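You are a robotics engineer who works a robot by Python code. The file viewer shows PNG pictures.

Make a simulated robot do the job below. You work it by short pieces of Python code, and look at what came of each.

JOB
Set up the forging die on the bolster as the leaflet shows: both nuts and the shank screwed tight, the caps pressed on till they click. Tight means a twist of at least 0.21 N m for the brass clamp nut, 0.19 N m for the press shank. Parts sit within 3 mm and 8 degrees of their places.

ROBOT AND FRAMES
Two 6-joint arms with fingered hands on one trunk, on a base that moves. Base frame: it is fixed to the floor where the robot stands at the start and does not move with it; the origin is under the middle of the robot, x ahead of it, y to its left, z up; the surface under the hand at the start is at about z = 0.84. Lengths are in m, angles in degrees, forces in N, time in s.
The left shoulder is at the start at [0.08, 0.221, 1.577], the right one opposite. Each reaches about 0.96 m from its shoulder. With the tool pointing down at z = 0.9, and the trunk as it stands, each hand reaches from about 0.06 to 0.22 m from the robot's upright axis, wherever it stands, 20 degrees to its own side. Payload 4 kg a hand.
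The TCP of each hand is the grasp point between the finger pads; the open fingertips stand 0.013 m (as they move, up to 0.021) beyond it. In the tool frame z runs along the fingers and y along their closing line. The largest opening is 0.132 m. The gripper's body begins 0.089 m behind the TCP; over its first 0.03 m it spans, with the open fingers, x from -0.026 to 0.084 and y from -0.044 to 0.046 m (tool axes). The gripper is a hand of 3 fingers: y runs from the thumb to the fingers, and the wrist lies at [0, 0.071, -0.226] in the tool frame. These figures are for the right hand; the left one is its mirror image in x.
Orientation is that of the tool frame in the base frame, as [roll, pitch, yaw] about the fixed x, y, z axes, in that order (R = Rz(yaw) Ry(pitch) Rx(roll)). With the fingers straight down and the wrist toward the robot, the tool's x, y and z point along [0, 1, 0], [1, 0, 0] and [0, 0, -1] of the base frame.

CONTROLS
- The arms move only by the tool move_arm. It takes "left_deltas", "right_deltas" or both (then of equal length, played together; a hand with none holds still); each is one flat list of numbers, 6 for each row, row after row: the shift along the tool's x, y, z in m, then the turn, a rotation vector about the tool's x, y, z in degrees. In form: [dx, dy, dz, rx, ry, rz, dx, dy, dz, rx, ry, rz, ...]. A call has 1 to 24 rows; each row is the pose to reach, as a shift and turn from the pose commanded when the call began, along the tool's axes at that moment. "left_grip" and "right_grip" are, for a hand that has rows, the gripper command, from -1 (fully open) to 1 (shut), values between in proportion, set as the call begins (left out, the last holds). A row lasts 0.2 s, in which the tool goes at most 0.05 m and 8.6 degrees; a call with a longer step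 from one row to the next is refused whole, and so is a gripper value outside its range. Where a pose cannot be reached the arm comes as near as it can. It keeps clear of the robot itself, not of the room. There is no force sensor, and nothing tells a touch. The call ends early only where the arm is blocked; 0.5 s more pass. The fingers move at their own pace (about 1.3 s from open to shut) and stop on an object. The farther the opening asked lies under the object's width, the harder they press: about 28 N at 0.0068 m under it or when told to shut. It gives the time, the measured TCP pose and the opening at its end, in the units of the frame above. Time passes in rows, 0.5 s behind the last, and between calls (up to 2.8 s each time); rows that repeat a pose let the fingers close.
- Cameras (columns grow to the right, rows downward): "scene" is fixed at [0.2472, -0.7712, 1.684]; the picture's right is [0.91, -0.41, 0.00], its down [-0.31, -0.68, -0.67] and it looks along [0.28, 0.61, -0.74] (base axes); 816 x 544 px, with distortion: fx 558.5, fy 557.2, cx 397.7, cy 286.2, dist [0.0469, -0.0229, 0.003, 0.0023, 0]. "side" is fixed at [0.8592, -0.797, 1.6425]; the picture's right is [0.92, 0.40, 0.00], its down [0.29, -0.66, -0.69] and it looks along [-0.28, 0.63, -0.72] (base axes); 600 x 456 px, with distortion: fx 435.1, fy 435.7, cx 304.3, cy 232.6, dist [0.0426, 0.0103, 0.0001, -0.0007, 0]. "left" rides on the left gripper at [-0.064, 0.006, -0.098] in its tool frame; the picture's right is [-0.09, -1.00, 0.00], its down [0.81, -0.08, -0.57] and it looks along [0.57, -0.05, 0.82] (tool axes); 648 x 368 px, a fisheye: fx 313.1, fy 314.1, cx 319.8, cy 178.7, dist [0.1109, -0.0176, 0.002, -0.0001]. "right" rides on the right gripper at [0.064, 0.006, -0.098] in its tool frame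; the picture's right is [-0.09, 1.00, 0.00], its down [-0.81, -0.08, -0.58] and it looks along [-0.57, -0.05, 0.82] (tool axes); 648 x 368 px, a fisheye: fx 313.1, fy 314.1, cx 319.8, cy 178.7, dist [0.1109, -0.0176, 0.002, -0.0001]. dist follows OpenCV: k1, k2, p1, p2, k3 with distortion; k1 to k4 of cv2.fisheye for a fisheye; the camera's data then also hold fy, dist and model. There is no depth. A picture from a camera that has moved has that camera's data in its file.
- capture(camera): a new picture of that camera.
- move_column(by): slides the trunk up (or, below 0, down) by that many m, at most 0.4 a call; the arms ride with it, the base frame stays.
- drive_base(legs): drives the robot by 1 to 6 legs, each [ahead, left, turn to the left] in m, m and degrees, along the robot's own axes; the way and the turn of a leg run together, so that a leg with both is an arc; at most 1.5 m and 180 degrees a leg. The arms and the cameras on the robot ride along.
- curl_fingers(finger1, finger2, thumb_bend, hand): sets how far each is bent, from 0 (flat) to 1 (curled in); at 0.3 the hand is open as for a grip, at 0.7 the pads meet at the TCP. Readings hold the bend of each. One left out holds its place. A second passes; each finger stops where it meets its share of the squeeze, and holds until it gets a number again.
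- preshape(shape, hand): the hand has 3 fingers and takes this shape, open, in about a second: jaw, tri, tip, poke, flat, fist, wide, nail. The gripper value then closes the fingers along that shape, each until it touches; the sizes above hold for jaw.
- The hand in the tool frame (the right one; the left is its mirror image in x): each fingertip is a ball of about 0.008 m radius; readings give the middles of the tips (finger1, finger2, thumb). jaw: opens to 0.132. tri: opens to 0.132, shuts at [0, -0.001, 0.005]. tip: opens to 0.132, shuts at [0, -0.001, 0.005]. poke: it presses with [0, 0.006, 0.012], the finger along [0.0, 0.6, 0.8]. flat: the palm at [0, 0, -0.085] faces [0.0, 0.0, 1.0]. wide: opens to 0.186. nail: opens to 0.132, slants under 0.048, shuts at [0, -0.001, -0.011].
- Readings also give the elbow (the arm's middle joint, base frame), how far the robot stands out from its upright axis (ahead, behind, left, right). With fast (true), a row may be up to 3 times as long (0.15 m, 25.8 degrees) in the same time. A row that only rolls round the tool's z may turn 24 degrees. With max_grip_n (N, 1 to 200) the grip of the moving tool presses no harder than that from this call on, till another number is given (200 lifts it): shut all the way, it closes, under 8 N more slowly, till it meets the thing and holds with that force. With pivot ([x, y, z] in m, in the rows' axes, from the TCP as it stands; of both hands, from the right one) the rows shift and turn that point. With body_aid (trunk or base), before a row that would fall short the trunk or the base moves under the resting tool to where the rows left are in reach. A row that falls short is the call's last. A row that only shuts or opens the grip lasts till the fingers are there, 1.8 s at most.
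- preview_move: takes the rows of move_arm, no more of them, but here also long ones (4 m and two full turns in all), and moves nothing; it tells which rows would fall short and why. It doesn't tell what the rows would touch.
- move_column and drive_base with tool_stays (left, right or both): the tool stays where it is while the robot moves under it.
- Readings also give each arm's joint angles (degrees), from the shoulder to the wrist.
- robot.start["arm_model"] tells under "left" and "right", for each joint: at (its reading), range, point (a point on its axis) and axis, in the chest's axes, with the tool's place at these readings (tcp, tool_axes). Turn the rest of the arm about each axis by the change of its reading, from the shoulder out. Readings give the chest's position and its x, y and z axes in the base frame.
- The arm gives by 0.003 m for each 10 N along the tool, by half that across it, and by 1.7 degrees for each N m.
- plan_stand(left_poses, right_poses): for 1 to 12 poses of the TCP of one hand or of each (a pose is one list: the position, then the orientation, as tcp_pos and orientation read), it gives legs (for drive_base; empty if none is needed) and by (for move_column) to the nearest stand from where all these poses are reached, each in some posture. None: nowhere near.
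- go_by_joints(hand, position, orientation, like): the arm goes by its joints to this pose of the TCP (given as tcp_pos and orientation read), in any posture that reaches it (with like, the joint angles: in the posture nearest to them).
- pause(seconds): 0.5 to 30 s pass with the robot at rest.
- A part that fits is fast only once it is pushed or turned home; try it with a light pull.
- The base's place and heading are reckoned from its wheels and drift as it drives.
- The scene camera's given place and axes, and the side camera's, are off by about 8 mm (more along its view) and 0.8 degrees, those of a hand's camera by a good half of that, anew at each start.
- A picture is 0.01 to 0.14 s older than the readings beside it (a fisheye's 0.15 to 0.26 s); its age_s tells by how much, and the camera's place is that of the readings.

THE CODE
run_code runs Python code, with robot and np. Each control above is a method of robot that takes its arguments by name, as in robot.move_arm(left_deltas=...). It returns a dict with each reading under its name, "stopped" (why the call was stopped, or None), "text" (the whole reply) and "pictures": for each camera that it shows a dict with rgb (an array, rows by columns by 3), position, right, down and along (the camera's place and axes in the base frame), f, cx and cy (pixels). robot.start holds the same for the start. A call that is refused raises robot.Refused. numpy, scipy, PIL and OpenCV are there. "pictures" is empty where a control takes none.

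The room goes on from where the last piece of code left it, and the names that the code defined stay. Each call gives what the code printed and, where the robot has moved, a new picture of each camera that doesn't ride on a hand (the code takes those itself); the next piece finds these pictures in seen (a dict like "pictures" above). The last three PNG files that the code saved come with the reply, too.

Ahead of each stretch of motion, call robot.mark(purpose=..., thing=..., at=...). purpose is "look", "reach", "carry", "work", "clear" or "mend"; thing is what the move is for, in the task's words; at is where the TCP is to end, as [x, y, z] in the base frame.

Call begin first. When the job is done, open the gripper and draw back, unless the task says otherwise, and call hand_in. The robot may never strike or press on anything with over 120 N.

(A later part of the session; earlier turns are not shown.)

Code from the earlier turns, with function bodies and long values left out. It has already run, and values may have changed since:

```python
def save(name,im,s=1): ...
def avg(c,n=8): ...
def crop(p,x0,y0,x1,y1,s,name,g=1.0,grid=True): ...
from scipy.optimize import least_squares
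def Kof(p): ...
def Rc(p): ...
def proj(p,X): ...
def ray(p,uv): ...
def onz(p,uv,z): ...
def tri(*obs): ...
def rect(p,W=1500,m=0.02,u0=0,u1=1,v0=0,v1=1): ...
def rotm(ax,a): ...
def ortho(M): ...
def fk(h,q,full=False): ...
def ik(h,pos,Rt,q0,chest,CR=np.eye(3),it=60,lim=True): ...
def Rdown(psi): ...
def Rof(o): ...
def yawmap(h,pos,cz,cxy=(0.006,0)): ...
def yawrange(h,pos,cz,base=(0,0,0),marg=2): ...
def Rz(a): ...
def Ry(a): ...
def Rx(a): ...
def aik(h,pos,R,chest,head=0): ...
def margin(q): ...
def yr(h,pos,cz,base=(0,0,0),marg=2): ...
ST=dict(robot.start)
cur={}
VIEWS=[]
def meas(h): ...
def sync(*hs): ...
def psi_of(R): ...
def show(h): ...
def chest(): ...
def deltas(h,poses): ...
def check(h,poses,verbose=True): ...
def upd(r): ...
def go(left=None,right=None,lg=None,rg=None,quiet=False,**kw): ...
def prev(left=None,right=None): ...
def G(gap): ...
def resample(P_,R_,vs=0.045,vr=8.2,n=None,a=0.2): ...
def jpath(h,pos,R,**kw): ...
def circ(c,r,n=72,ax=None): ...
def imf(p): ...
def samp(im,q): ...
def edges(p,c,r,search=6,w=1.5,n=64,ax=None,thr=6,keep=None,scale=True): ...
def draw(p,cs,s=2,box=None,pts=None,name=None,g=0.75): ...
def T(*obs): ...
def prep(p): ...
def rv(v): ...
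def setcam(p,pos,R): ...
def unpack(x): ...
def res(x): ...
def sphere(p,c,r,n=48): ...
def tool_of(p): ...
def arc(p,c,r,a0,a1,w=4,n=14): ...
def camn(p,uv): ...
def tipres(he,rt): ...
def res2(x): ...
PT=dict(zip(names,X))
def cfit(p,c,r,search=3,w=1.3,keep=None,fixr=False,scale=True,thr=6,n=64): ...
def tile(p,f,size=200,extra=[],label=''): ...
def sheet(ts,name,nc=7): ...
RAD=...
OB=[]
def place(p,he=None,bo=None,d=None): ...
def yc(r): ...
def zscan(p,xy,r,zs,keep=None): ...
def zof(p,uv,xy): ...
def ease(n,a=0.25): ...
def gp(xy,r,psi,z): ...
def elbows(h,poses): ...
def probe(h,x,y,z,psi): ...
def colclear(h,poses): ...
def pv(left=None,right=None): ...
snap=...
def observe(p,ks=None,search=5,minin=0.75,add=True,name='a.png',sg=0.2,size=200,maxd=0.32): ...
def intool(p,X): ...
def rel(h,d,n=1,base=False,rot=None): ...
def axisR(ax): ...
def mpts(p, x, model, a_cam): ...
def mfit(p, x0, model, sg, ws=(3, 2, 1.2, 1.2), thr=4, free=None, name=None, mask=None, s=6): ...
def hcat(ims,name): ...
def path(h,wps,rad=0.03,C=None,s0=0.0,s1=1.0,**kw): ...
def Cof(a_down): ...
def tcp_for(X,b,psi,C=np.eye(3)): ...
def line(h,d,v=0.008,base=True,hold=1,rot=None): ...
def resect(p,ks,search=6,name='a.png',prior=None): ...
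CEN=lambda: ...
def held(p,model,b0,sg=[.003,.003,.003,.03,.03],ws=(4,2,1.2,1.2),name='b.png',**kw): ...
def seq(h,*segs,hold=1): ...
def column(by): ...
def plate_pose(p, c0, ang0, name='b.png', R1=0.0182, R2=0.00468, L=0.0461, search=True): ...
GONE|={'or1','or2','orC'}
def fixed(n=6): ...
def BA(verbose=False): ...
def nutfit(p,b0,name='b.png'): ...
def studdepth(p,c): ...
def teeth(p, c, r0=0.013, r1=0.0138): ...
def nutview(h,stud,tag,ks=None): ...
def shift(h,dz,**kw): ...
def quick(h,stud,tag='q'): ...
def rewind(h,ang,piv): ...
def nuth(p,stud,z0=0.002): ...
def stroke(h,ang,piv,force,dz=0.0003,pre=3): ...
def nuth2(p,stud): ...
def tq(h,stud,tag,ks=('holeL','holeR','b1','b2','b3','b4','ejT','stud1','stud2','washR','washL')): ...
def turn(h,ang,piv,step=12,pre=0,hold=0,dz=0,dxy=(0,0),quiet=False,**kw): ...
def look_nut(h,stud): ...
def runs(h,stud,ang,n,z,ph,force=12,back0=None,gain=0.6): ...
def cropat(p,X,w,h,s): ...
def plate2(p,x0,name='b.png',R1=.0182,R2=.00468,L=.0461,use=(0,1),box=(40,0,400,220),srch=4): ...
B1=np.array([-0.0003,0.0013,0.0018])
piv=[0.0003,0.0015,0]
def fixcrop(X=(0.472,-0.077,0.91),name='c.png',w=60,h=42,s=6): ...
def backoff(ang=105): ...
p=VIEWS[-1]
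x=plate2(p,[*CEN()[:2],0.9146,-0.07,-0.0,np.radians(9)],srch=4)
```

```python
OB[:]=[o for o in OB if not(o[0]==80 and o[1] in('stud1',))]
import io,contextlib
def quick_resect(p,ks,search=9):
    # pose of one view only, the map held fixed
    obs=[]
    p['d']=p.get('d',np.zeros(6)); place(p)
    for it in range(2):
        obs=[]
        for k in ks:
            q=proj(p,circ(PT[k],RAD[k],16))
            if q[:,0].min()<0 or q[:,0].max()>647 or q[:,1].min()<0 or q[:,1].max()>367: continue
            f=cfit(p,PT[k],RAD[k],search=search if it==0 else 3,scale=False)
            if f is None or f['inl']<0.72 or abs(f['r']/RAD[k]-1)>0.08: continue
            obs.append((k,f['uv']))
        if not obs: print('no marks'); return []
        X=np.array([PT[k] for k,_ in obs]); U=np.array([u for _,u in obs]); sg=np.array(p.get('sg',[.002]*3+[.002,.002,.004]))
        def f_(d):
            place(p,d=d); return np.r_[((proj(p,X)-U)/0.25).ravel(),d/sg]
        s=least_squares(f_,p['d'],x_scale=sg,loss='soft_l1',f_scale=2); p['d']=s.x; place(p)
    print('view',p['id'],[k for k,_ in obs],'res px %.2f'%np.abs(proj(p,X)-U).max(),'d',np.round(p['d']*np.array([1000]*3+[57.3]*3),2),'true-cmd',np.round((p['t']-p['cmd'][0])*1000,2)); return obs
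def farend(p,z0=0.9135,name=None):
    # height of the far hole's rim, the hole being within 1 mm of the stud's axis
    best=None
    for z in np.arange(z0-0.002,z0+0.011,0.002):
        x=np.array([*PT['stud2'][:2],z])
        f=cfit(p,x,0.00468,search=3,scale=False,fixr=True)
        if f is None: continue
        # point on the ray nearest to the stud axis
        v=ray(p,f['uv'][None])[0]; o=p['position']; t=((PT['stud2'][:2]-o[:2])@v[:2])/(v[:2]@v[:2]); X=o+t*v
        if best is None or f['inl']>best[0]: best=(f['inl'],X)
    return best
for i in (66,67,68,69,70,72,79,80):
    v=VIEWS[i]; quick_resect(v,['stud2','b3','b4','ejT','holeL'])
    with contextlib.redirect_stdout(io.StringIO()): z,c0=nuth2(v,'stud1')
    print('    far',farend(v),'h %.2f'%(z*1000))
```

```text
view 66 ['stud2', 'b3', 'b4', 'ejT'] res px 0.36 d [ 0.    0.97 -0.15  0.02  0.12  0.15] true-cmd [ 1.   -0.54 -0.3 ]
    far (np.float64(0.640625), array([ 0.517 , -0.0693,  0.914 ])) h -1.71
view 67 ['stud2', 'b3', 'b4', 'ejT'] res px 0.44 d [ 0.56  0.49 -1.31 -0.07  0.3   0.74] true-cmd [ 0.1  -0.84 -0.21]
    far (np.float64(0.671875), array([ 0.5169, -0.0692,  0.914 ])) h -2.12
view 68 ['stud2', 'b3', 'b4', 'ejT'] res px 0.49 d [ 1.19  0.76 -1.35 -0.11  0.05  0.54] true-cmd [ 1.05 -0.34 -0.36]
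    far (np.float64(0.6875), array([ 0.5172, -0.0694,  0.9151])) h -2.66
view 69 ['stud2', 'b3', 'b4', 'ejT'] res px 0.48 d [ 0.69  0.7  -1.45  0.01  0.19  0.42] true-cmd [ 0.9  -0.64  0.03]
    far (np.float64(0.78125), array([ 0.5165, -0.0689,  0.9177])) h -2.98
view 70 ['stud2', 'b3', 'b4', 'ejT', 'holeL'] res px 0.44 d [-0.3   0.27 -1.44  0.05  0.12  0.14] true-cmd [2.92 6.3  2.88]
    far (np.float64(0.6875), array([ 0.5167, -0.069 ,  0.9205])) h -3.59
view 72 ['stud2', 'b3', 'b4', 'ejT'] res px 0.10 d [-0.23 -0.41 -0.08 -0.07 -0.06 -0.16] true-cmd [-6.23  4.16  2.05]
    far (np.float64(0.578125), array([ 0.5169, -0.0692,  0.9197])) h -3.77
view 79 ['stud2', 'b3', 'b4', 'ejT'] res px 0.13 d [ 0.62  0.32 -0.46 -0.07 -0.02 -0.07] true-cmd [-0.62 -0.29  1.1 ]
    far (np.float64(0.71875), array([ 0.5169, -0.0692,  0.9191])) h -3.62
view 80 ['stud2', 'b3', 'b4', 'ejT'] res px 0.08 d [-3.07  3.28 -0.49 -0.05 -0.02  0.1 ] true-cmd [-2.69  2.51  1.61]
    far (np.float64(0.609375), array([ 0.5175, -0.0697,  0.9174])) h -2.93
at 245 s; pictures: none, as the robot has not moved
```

```python
cz=ST['chest position'][2]; bs=(0.1745,-0.002,0.2)
for h,k,zs in (('right','pil1',(0.955,1.0,1.06)),('right','pil2',(0.955,1.0,1.06)),('right','holeL',(0.955,1.0,1.06)),('right','holeR',(0.955,1.0,1.06)),('left','stud2',(0.927,0.95,0.98)),('left','stud1',(0.927,0.95)),('left','nutL',(0.856,0.9,0.97)),('right','stud2',(0.927,))):
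    for z in zs: print(h,k,z,yr(h,[*PT[k][:2],z],cz,bs))
print(cur['left'][0],psi_of(cur['left'][1]))
```

```text
right pil1 0.955 60-165 180-285
right pil1 1.0 70-165 185-275
right pil1 1.06 85-160 185-265
right pil2 0.955 45-155 175-280
right pil2 1.0 60-155 175-270
right pil2 1.06 70-155 175-255
right holeL 0.955 120-220 235-335
right holeL 1.0 130-220 240-325
right holeL 1.06 145-220 240-315
right holeR 0.955 90-190 205-305
right holeR 1.0 100-185 205-290
right holeR 1.06 110-185 205-280
left stud2 0.927 10-125 140-255
left stud2 0.95 15-125 140-250
left stud2 0.98 25-125 140-240
left stud1 0.927 0-110 130-240 360-360
left stud1 0.95 5-110 130-230
left nutL 0.856 0-20 90-230 240-360
left nutL 0.9 0-0 110-230 240-360
left nutL 0.97 130-225 245-340
right stud2 0.927 95-200 220-325
[0.3958 0.4176 0.8812] 154.96289095699947
at 245 s; pictures: none, as the robot has not moved
```

```python
turn('right',-106,piv,step=15.5,pre=2,hold=1,dz=-0.0004,max_grip_n=12,right_grip=1.0)
S,D=fixcrop(w=45,h=36,s=8)
p=snap('right','lev'); quick_resect(p,['ejT','b2','b4','holeL','washR']); print(nuth2(p,'stud1'))
draw(p,[(np.r_[CEN()[:2],0.9135],.0182)],2,None,name='b.png')
pl=snap('left','nutL2'); f=cfit(pl,PT['nutL'],0.00428,search=8,scale=False); print(f['c'],f['r'],f['inl'],intool(pl,f['c']),pl['t']-pl['cmd'][0])
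draw(pl,[(f['c'],f['r']),(f['c'],0.0138)],2,None,name='a.png');
```

```text
right tcp [ 0.4235 -0.0843  0.9296] ori [180.0, 0.2, 61.1] psi 331.1 gap 0.0201 d_cmd [-1.5 -1.4  1.4] q [-25.1, -19.7, 0.0, 106.7, 33.4, -109.8, 59.2] tips [[0.0125, 0.0178, 0.0062], [-0.0118, 0.0174, 0.006], [0.0007, -0.0184, 0.0033]] bend [0.64, 0.65, 0.64]
view 81 ['ejT', 'b2'] res px 0.06 d [-0.02 -0.49 -1.09  0.02  0.01  0.17] true-cmd [-0.79 -1.89  0.44]
   bore far -1.44 near -2.02 outline -1.79(np.float64(-0.0020249722852182113), array([ 0.4261, -0.0845,  0.9299]))
[0.3946 0.4183 0.8553] 0.004282011099879904 1.0 [-0.0008  0.0006  0.0264] [-0.0011 -0.0002  0.0005]
at 248 s; pictures: scene, side, c.png, b.png, a.png
```

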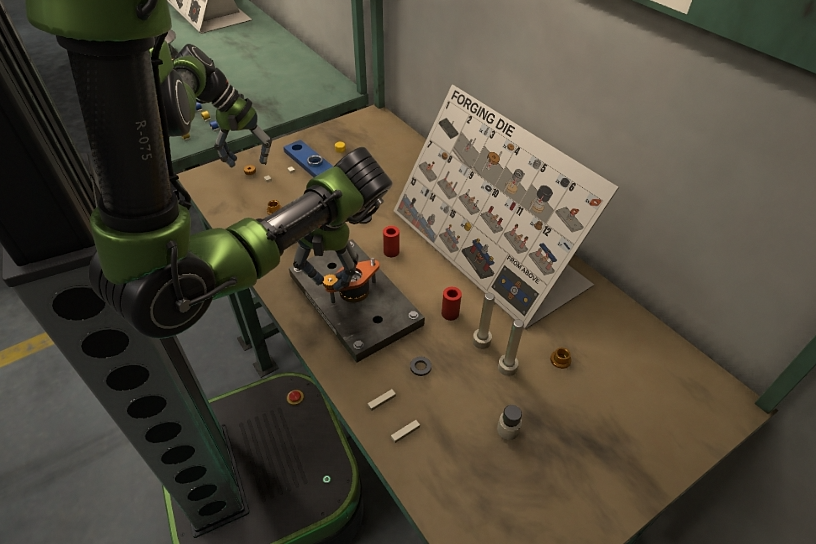

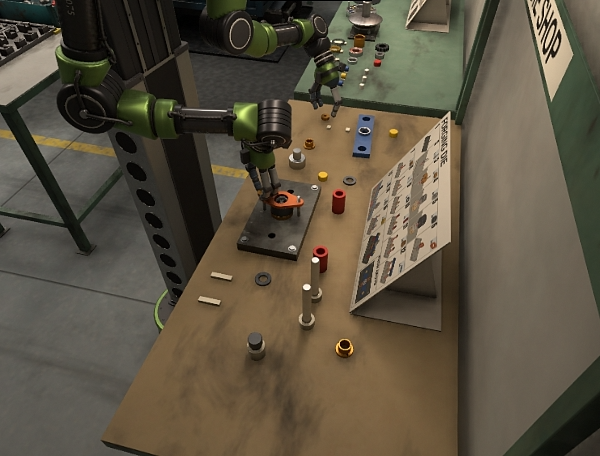

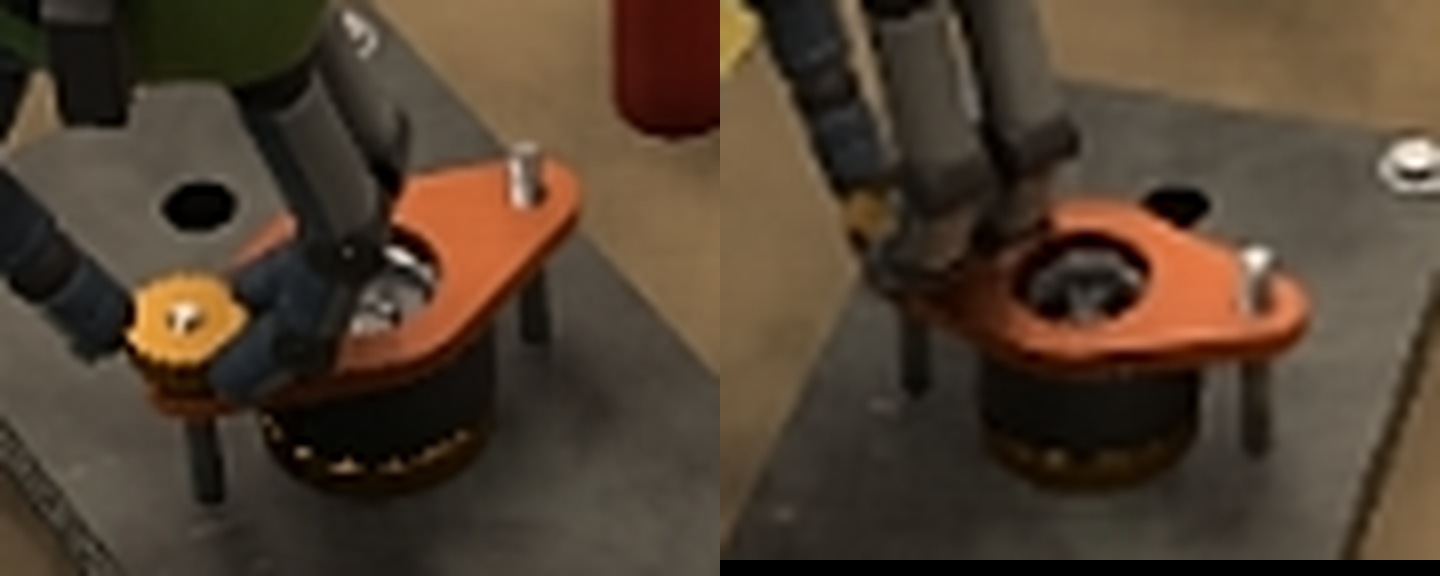

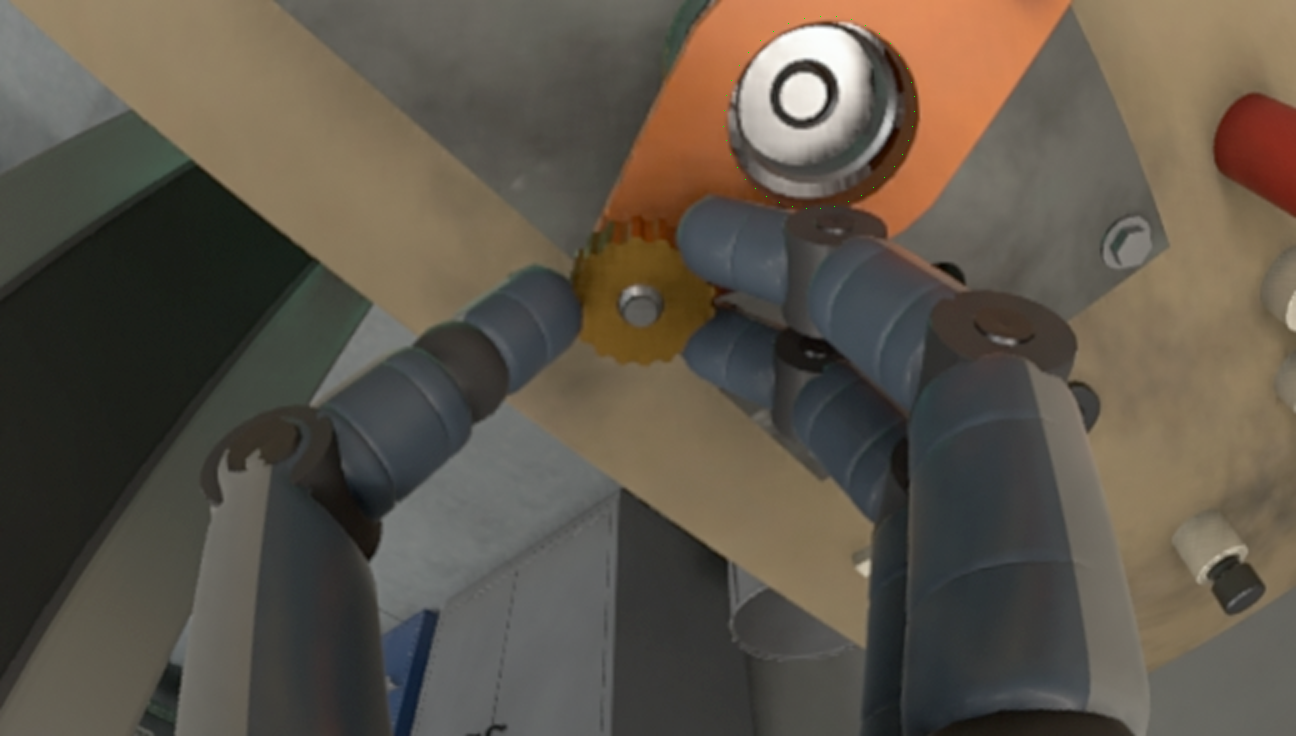

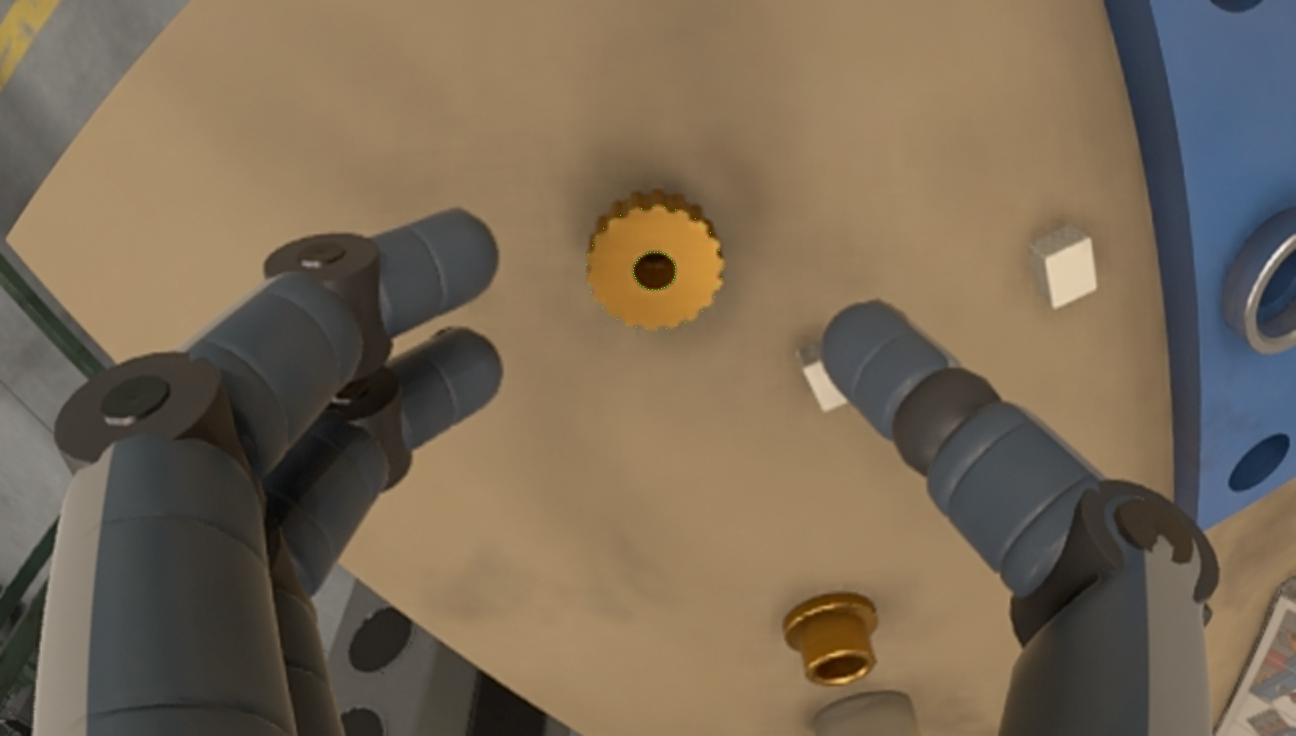

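```python
p0=cur['right'][0]; g1=gp(PT['pil1'][:2],0.008,250,0.998)
pr_=rel('right',[0,0,0],2)+path('right',[(p0[0]+0.002,p0[1],0.972,318),(0.53,-0.15,1.003,280),g1],rad=[0.03,0.08])
pr_+=[pr_[-1]]*2
b=intool(pl,f['c']); d=b-np.array([0,0.0013,0.0006]); print(d)
pl_=line('left',d,v=0.007,base=False,hold=1)
pl_=[cur['left']]*(len(pr_)-len(pl_))+pl_
print(len(pr_),pl_[-1][0])
if pv(pl_,pr_):
    robot.mark(purpose='reach',thing='second brass clamp nut',at=[float(v) for v in pl_[-1][0]])
    go(pl_,pr_,lg=G(0.044),rg=G(0.038))
    pl=snap('left','nutLat'); f=cfit(pl,PT['nutL'],0.00428,search=8,scale=False); print(f['c'],f['r'],f['inl'],intool(pl,f['c']))
    draw(pl,[(f['c'],f['r']),(f['c'],0.0138)],2,None,name='a.png')
    pr=snap('right','pil1hover'); draw(pr,[(PT['pil1'],.008),(PT['pil2'],.008)],2,None,name='b.png')
    S,D=fixcrop(w=45,h=36,s=8)
```

```text
[-0.0008 -0.0007  0.0258]
16 [0.3968 0.418  0.8554]
left rows 16 min margin 29.5 at 0 step 0.007 0.0 jump 2
   column 0.102 elbow z 1.208
right rows 16 min margin 4.9 at 0 step 0.044 8.2 jump 7
   column 0.133 elbow z 1.200
every row is in reach
left tcp [0.3975 0.4176 0.855 ] ori [-179.8, -0.2, -114.8] psi 155.2 gap 0.0426 d_cmd [ 0.7 -0.4 -0.4] q [72.9, -18.0, 0.0, 92.5, 40.1, -83.3, 74.2] tips [[-0.0123, 0.0301, 0.0051], [0.0116, 0.0301, 0.0062], [0.0004, -0.0311, 0.0038]] bend [0.57, 0.57, 0.57]
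right tcp [ 0.6486 -0.2683  0.9986] ori [179.9, 0.1, -19.8] psi 250.2 gap 0.0383 d_cmd [2.3 0.2 0.6] q [17.2, -0.3, 0.0, 100.5, 40.2, -96.1, 98.6] tips [[0.0119, 0.0272, 0.0046], [-0.0122, 0.0269, 0.0047], [0.0006, -0.0273, 0.0044]] bend [0.59, 0.58, 0.58]
[0.3948 0.4183 0.8553] 0.004295623643577932 1.0 [ 0.0004  0.0025 -0.0007]
at 253 s; pictures: scene, side, a.png, b.png, c.png
```

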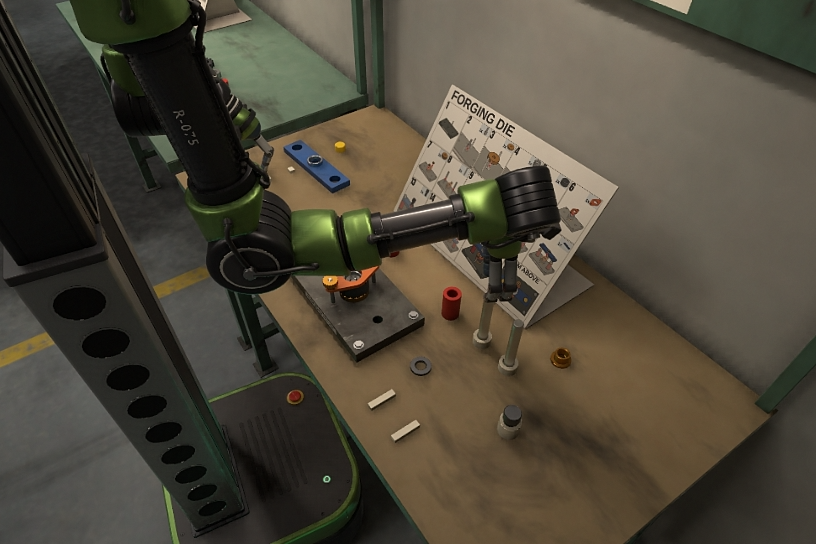

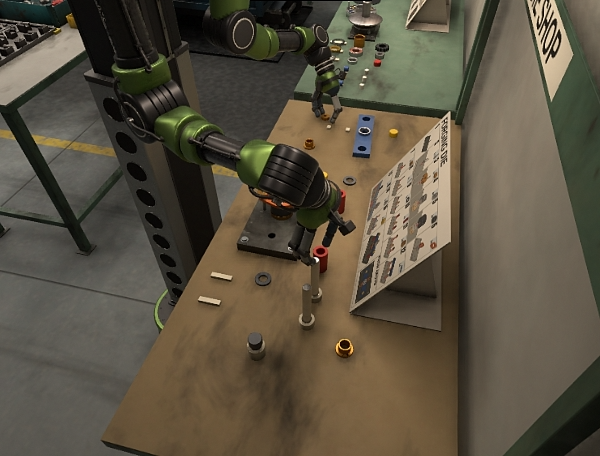

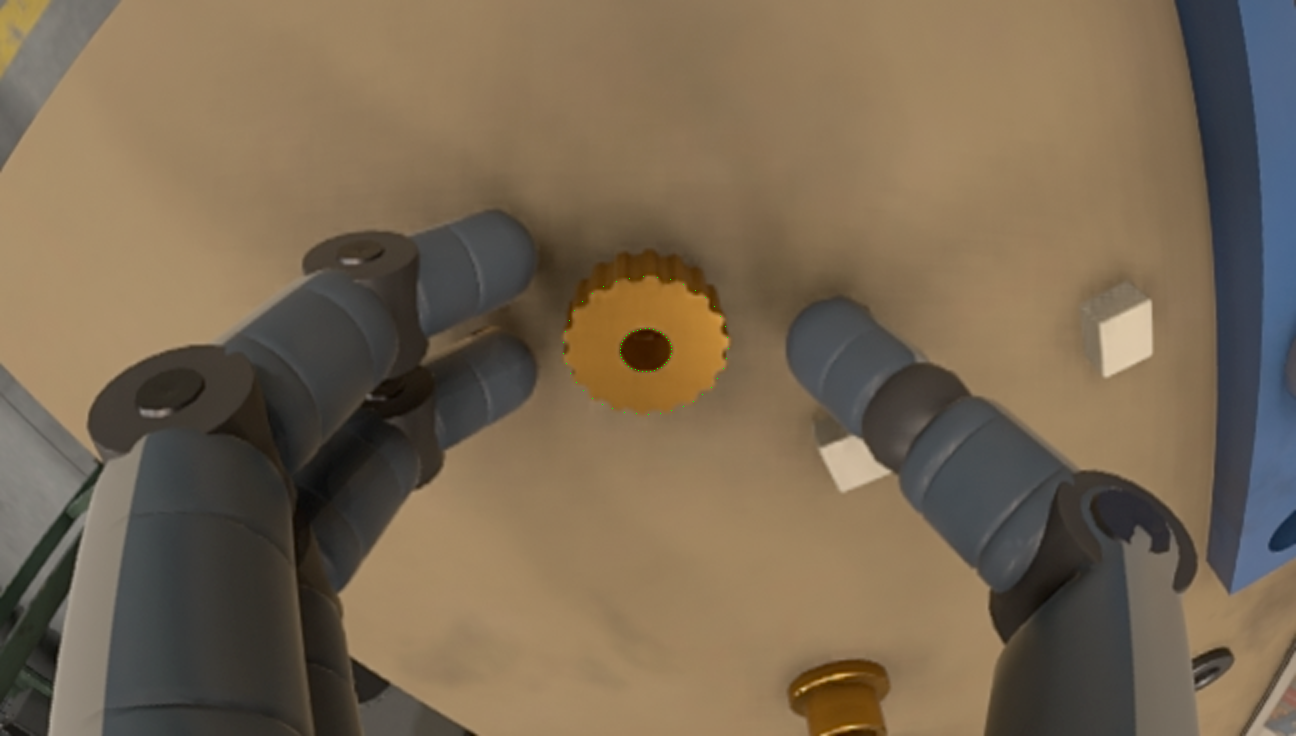

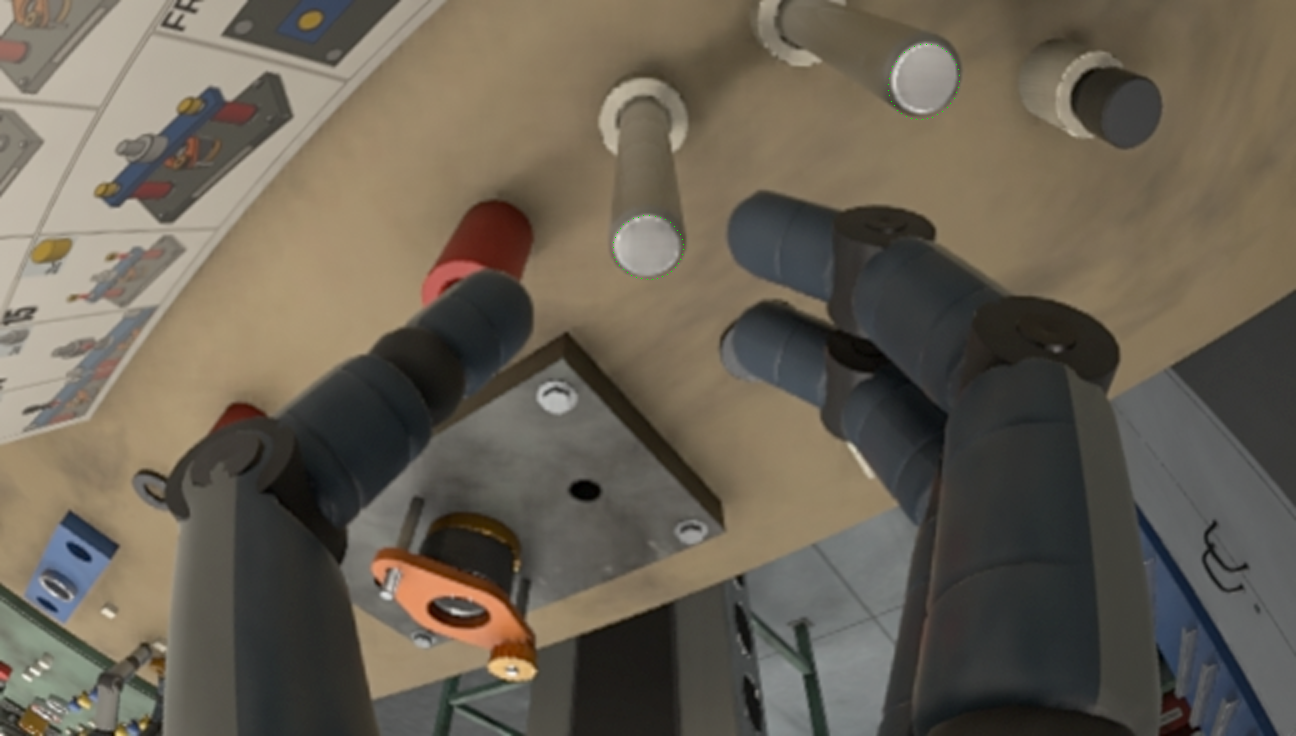

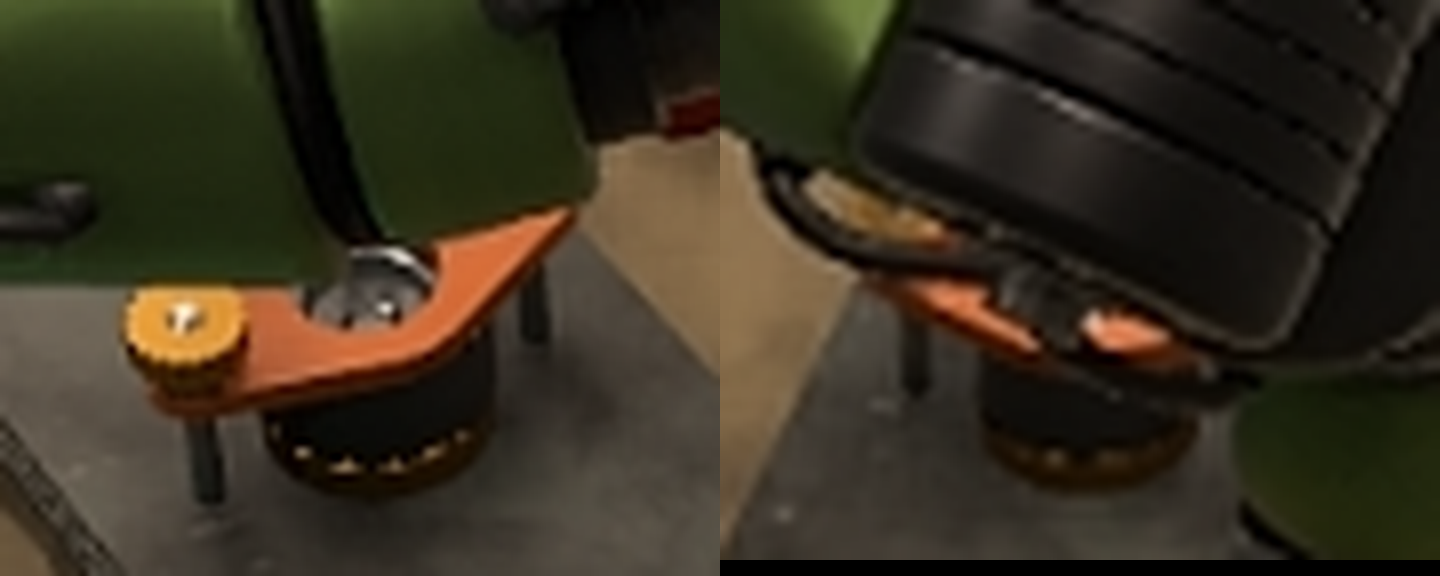

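```python
ps=line('left',[0.0002,0.0008,-0.0008],base=False,hold=0); ps=ps+[ps[-1]]*4
go(left=ps,lg=1.0,max_grip_n=10)
pl=snap('left','nutLgrip'); f=cfit(pl,PT['nutL'],0.00428,search=8,scale=False); print(f['c'],f['r'],f['inl'],intool(pl,f['c']))
draw(pl,[(f['c'],f['r']),(f['c'],0.0138)],4,(220,90,430,260),name='a.png');
```

```text
left tcp [0.3957 0.4172 0.856 ] ori [-179.8, -0.2, -114.9] psi 155.1 gap 0.0191 d_cmd [-0.2 -1.  -0.2] q [73.0, -18.1, 0.0, 92.8, 40.1, -83.5, 74.2] tips [[-0.0124, 0.0162, 0.0045], [0.0128, 0.0183, 0.0069], [-0.0004, -0.0188, 0.0037]] bend [0.65, 0.64, 0.64]
[0.3951 0.4167 0.8553] 0.0043063902306312305 1.0 [0.001  0.0009 0.0004]
at 254 s; pictures: scene, side, a.png
```

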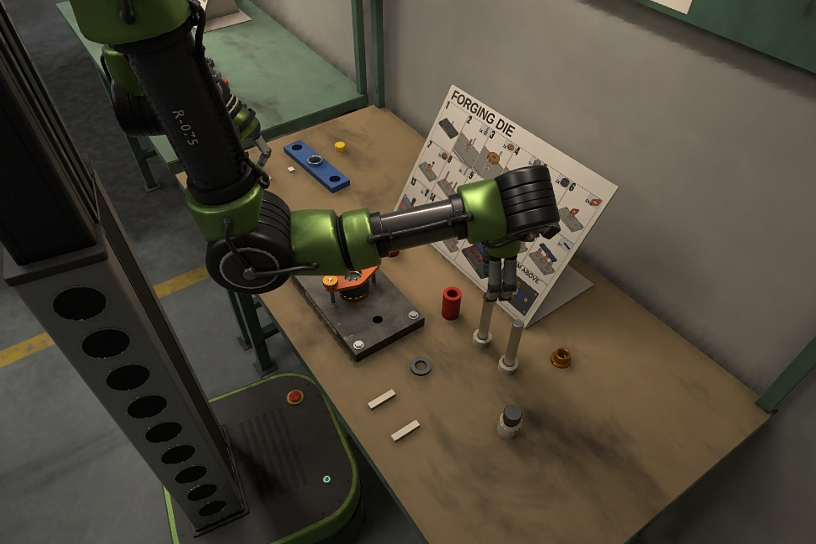

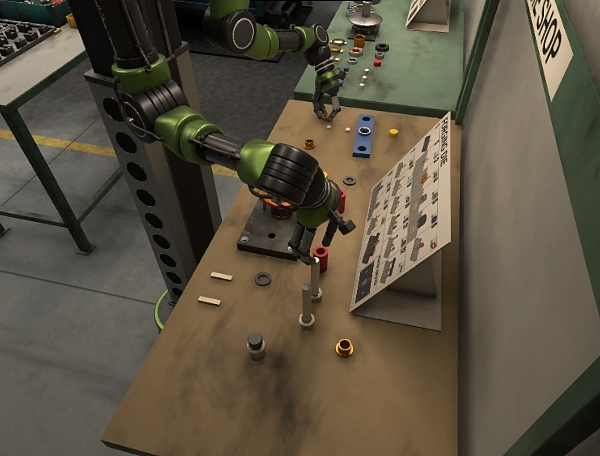

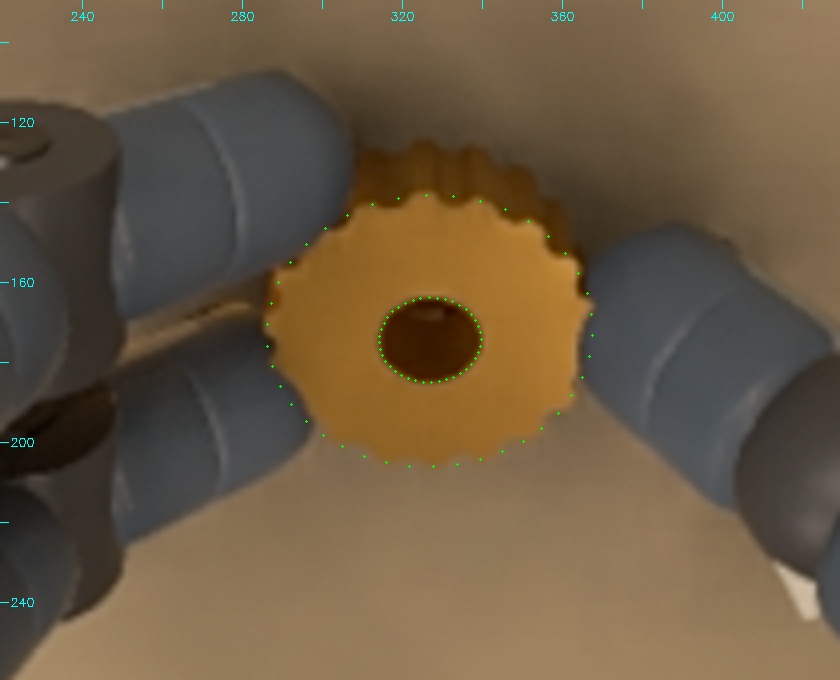

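```python
bN=np.array([0.0010,0.0009,0.0004]); p0=cur['left'][0]
t2=np.array(tcp_for([*PT['stud2'][:2],0.9495],bN,120)); t2[0]+=0.0007
ps=path('left',[(p0[0]+0.003,p0[1],0.90,155),(0.51,0.25,0.955,138),(t2[0],t2[1]+0.03,0.972,121),(t2[0],t2[1],0.966,120),tuple(t2)],rad=[0.03,0.1,0.04,0.012],a=0.25); ps+=[ps[-1]]*2
if pv(ps):
    robot.mark(purpose='carry',thing='second brass clamp nut',at=[float(t2[0]),float(t2[1]),0.933])
    go(left=ps); GONE.add('nutL') if isinstance(GONE,set) else GONE.append('nutL')
    pl=snap('left','nut2hover'); crop(pl,0,0,648,368,2,'a.png',grid=False)
    quick_resect(pl,['holeL','holeR','b1','b2','b3','b4','ejT','sprL','sprR','stud1'])
    c=nutfit(pl,bN); print(c,c-PT['stud2'])
```

```text
left rows 19 min margin 10.9 at 14 step 0.043 3.5 jump 11
   column 0.039 elbow z 1.201
left hand would fall short: row 4, 5, 6, 7, 8, 9, 10, 11, 12, 13, 14, 15, 16, 17, 18, 19 (row 4: the arm would meet the robot's body; short by 0.007 m and 1.0 degrees; another posture of the arm reaches the last pose; with body_aid the robot looks for a place from which the rows are in reach)
at 254 s; pictures: scene, side
```

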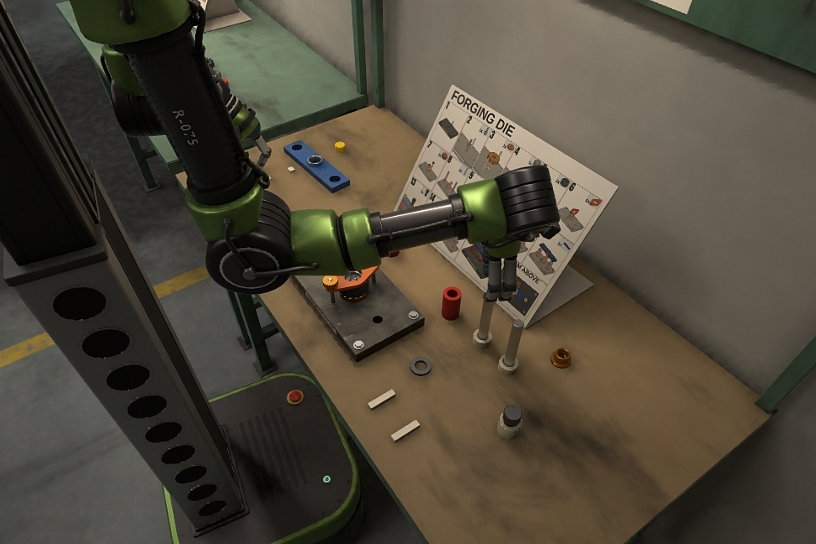

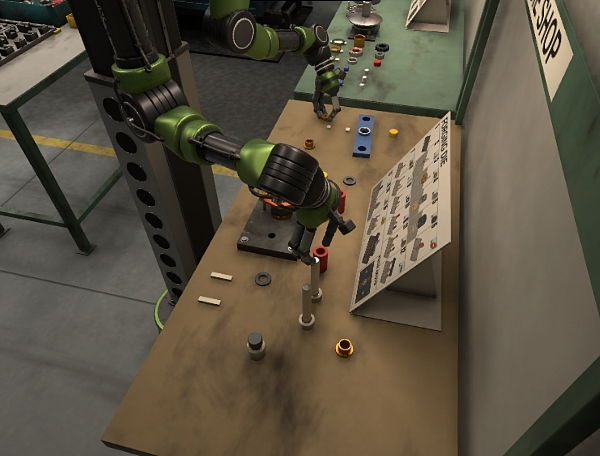

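```python
res=[]
for xa in (0.49,0.53,0.56):
  for ya in (0.36,0.40):
    for xb in (0.53,0.56):
      for pa,pb in ((150,135),(140,125),(130,115)):
        ps=path('left',[(p0[0]+0.008,p0[1],0.89,154),(xa,ya,0.92,pa),(xb,0.22,0.955,pb),(t2[0],t2[1]+0.03,0.972,121),(t2[0],t2[1],0.966,120),tuple(t2)],rad=[0.03,0.08,0.1,0.04,0.012],a=0.25)
        c_,hd=chest(); m=min(margin(aik('left',q,R,c_,hd)) for q,R in ps)
        res.append((colclear('left',ps).min(),m,len(ps),xa,ya,xb,pa,pb))
for r_ in sorted(res,key=lambda r:(r[2],-r[0])):
    if r_[0]>0.07: print(np.round(r_,3))
```

```text
[  0.085  10.883  17.      0.49    0.36    0.56  140.    125.   ]
[  0.077  10.887  17.      0.49    0.36    0.53  140.    125.   ]
[  0.074  10.883  17.      0.49    0.36    0.56  150.    135.   ]
[  0.1    10.859  18.      0.56    0.36    0.53  130.    115.   ]
[  0.1   10.87  18.     0.56   0.36   0.56 130.   115.  ]
[  0.099  10.837  18.      0.53    0.36    0.56  130.    115.   ]
[  0.098  10.869  18.      0.56    0.36    0.56  140.    125.   ]
[  0.098  10.823  18.      0.53    0.36    0.53  130.    115.   ]
[  0.097  10.861  18.      0.53    0.4     0.53  130.    115.   ]
[  0.096  10.835  18.      0.49    0.4     0.56  140.    125.   ]
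[  0.095  10.836  18.      0.53    0.36    0.56  140.    125.   ]
[  0.095  10.858  18.      0.56    0.36    0.53  140.    125.   ]
[  0.095  10.868  18.      0.56    0.36    0.56  150.    135.   ]
[  0.095  10.828  18.      0.49    0.36    0.56  130.    115.   ]
[  0.091  10.836  18.      0.53    0.36    0.56  150.    135.   ]
[  0.091  10.858  18.      0.53    0.4     0.53  140.    125.   ]
[  0.091  10.858  18.      0.56    0.36    0.53  150.    135.   ]
[  0.091  10.86   18.      0.49    0.4     0.53  130.    115.   ]
[  0.09   10.823  18.      0.53    0.36    0.53  140.    125.   ]
[  0.088  10.813  18.      0.49    0.36    0.53  130.    115.   ]
[  0.086  10.834  18.      0.49    0.4     0.56  150.    135.   ]
[  0.084  10.858  18.      0.53    0.4     0.53  150.    135.   ]
[  0.083  10.823  18.      0.53    0.36    0.53  150.    135.   ]
[  0.081  10.818  18.      0.49    0.4     0.53  140.    125.   ]
[  0.073  10.818  18.      0.49    0.4     0.53  150.    135.   ]
[  0.103  10.804  19.      0.56    0.4     0.56  130.    115.   ]
[  0.103  10.778  19.      0.53    0.4     0.56  130.    115.   ]
[  0.103  10.78   19.      0.49    0.4     0.56  130.    115.   ]
[  0.102  10.803  19.      0.56    0.4     0.56  140.    125.   ]
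[  0.102  10.778  19.      0.53    0.4     0.56  140.    125.   ]
[  0.101  10.802  19.      0.56    0.4     0.56  150.    135.   ]
[  0.101  10.797  19.      0.56    0.4     0.53  130.    115.   ]
[  0.099  10.778  19.      0.53    0.4     0.56  150.    135.   ]
[  0.096  10.796  19.      0.56    0.4     0.53  140.    125.   ]
[  0.09   10.795  19.      0.56    0.4     0.53  150.    135.   ]
at 254 s; pictures: none, as the robot has not moved
```

```python
xa,ya,xb,pa,pb=0.49,0.36,0.535,140,125
ps=path('left',[(p0[0]+0.008,p0[1],0.89,154),(xa,ya,0.92,pa),(xb,0.22,0.955,pb),(t2[0],t2[1]+0.03,0.972,121),(t2[0],t2[1],0.966,120),tuple(t2)],rad=[0.03,0.08,0.1,0.04,0.012],a=0.25); ps+=[ps[-1]]*2
if pv(ps):
    robot.mark(purpose='carry',thing='second brass clamp nut',at=[float(t2[0]),float(t2[1]),0.933])
    go(left=ps); GONE.add('nutL') if isinstance(GONE,set) else GONE.append('nutL')
    pl=snap('left','nut2hover'); crop(pl,0,0,648,368,2,'a.png',grid=False)
    quick_resect(pl,['holeL','holeR','b1','b2','b3','b4','ejT','sprL','sprR','stud1'])
    c=nutfit(pl,bN); print(c,c-PT['stud2'])
```

```text
left rows 19 min margin 10.9 at 15 step 0.044 5.6 jump 10
   column 0.079 elbow z 1.201
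every row is in reach
left tcp [ 0.5189 -0.0699  0.95  ] ori [-179.9, 0.2, -149.9] psi 120.1 gap 0.0185 d_cmd [-0.1 -0.4  0.1] q [-45.9, -9.8, 0.0, 102.0, 11.0, -53.4, 162.5] tips [[-0.0124, 0.0162, 0.0045], [0.0115, 0.0171, 0.0058], [0.0, -0.0179, 0.0038]] bend [0.65, 0.64, 0.64]
view 86 ['holeL', 'b1', 'b2', 'sprR', 'stud1'] res px 0.90 d [-0.16 -0.31 -0.03  0.08 -0.21  0.02] true-cmd [-0.75 -0.85 -0.09]
nut hole at assumed z [0.3  1.37 0.4 ] dia 8.56 inl 0.96875
[ 0.5173 -0.0694  0.9494] [ 0.0003 -0.0001  0.0195]
at 259 s; pictures: scene, side, a.png, b.png
```

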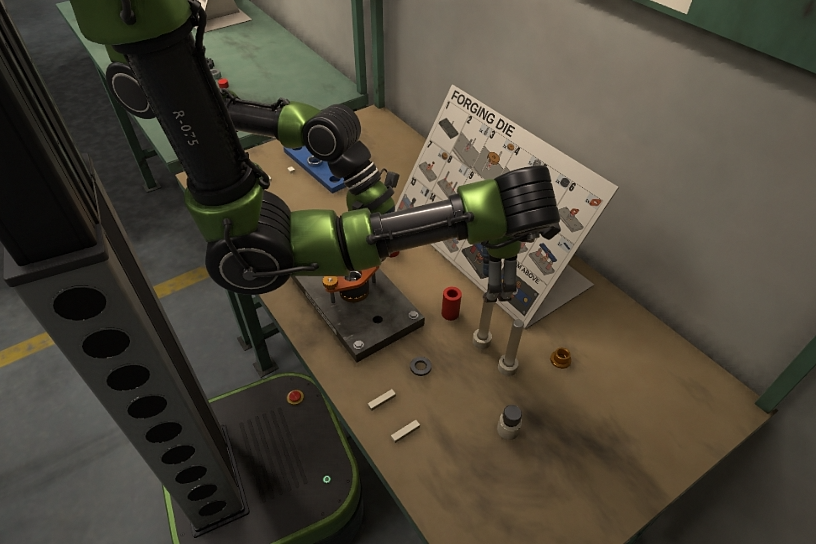

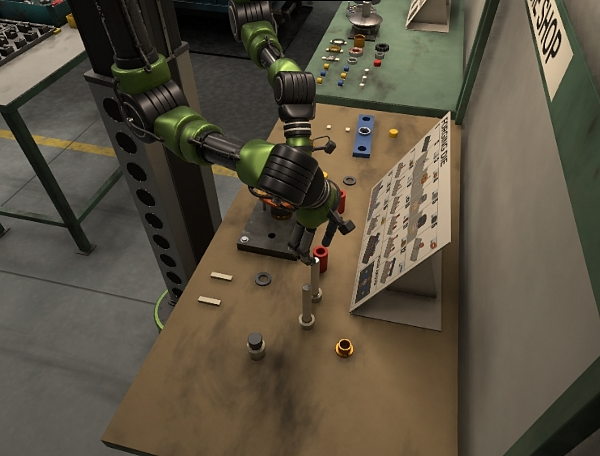

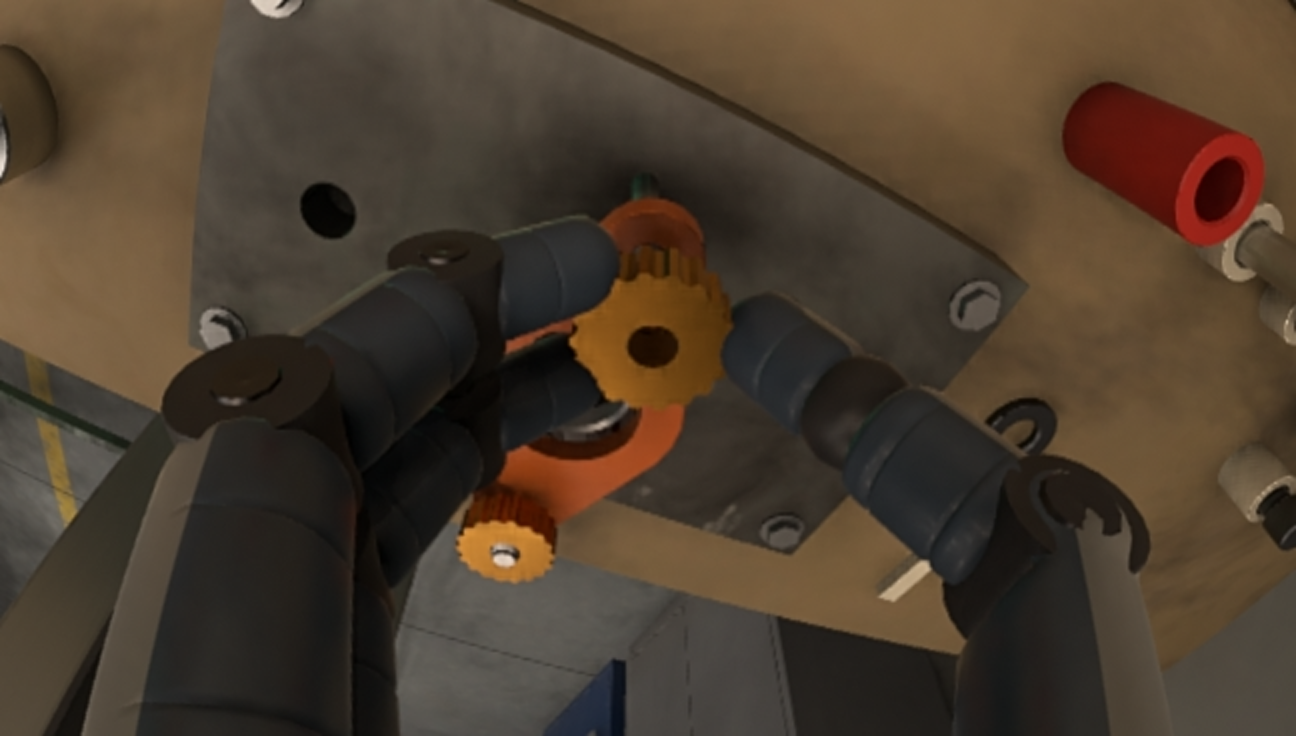

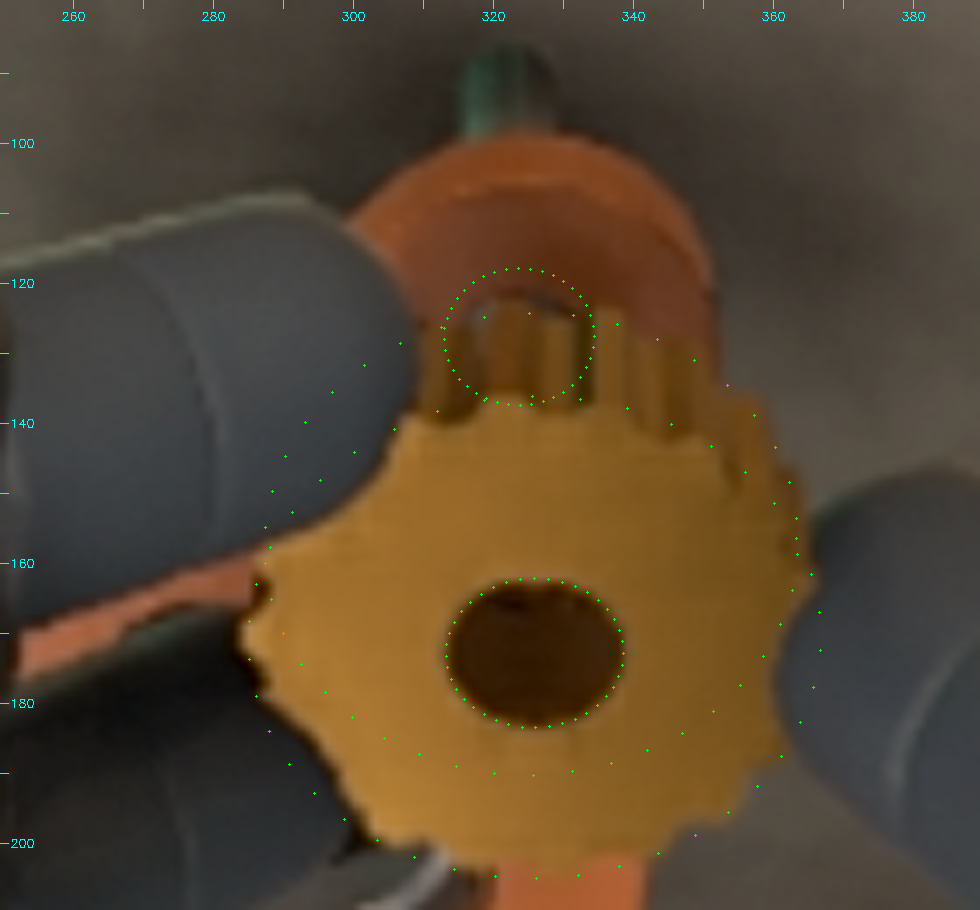

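```python
ps=line('left',[-0.0002,0.0003,-0.0173],v=0.004,hold=1)
go(left=ps)
pl=snap('left','nut2on'); quick_resect(pl,['holeL','holeR','b1','b2','b3','b4','sprR','stud1'])
c=nutfit(pl,bN); print(c,c-PT['stud2'])
try:
    z,ph=look_nut('left','stud2'); save('a.png',look_nut.im)
except Exception as e: print(e)
```

```text
left tcp [ 0.5175 -0.0695  0.9332] ori [-179.9, 0.1, -149.9] psi 120.1 gap 0.0192 d_cmd [-1.3 -0.3  0.6] q [-45.8, -9.7, 0.0, 99.1, 11.6, -50.7, 161.6] tips [[-0.0129, 0.0147, 0.0055], [0.0116, 0.0173, 0.0048], [-0.0005, -0.0187, 0.0039]] bend [0.66, 0.65, 0.64]
view 87 ['holeL', 'b1', 'b2', 'sprR', 'stud1'] res px 0.97 d [ 0.25  0.04  0.38  0.04 -0.2  -0.01] true-cmd [-1.39 -0.41  0.65]
nut hole at assumed z [0.59 0.76 0.4 ] dia 8.64 inl 0.921875
[ 0.5165 -0.0693  0.9328] [-0.0005 -0.      0.003 ]
   bore far 2.53 near 2.48 outline 4.89  h 2.53 phase 0.5 in tool [0.6 0.7 0.5] psi read-cmd 0.08 tips y [0.0147, 0.0173, -0.0187] t 260.6
at 261 s; pictures: scene, side, b.png, a.png
```

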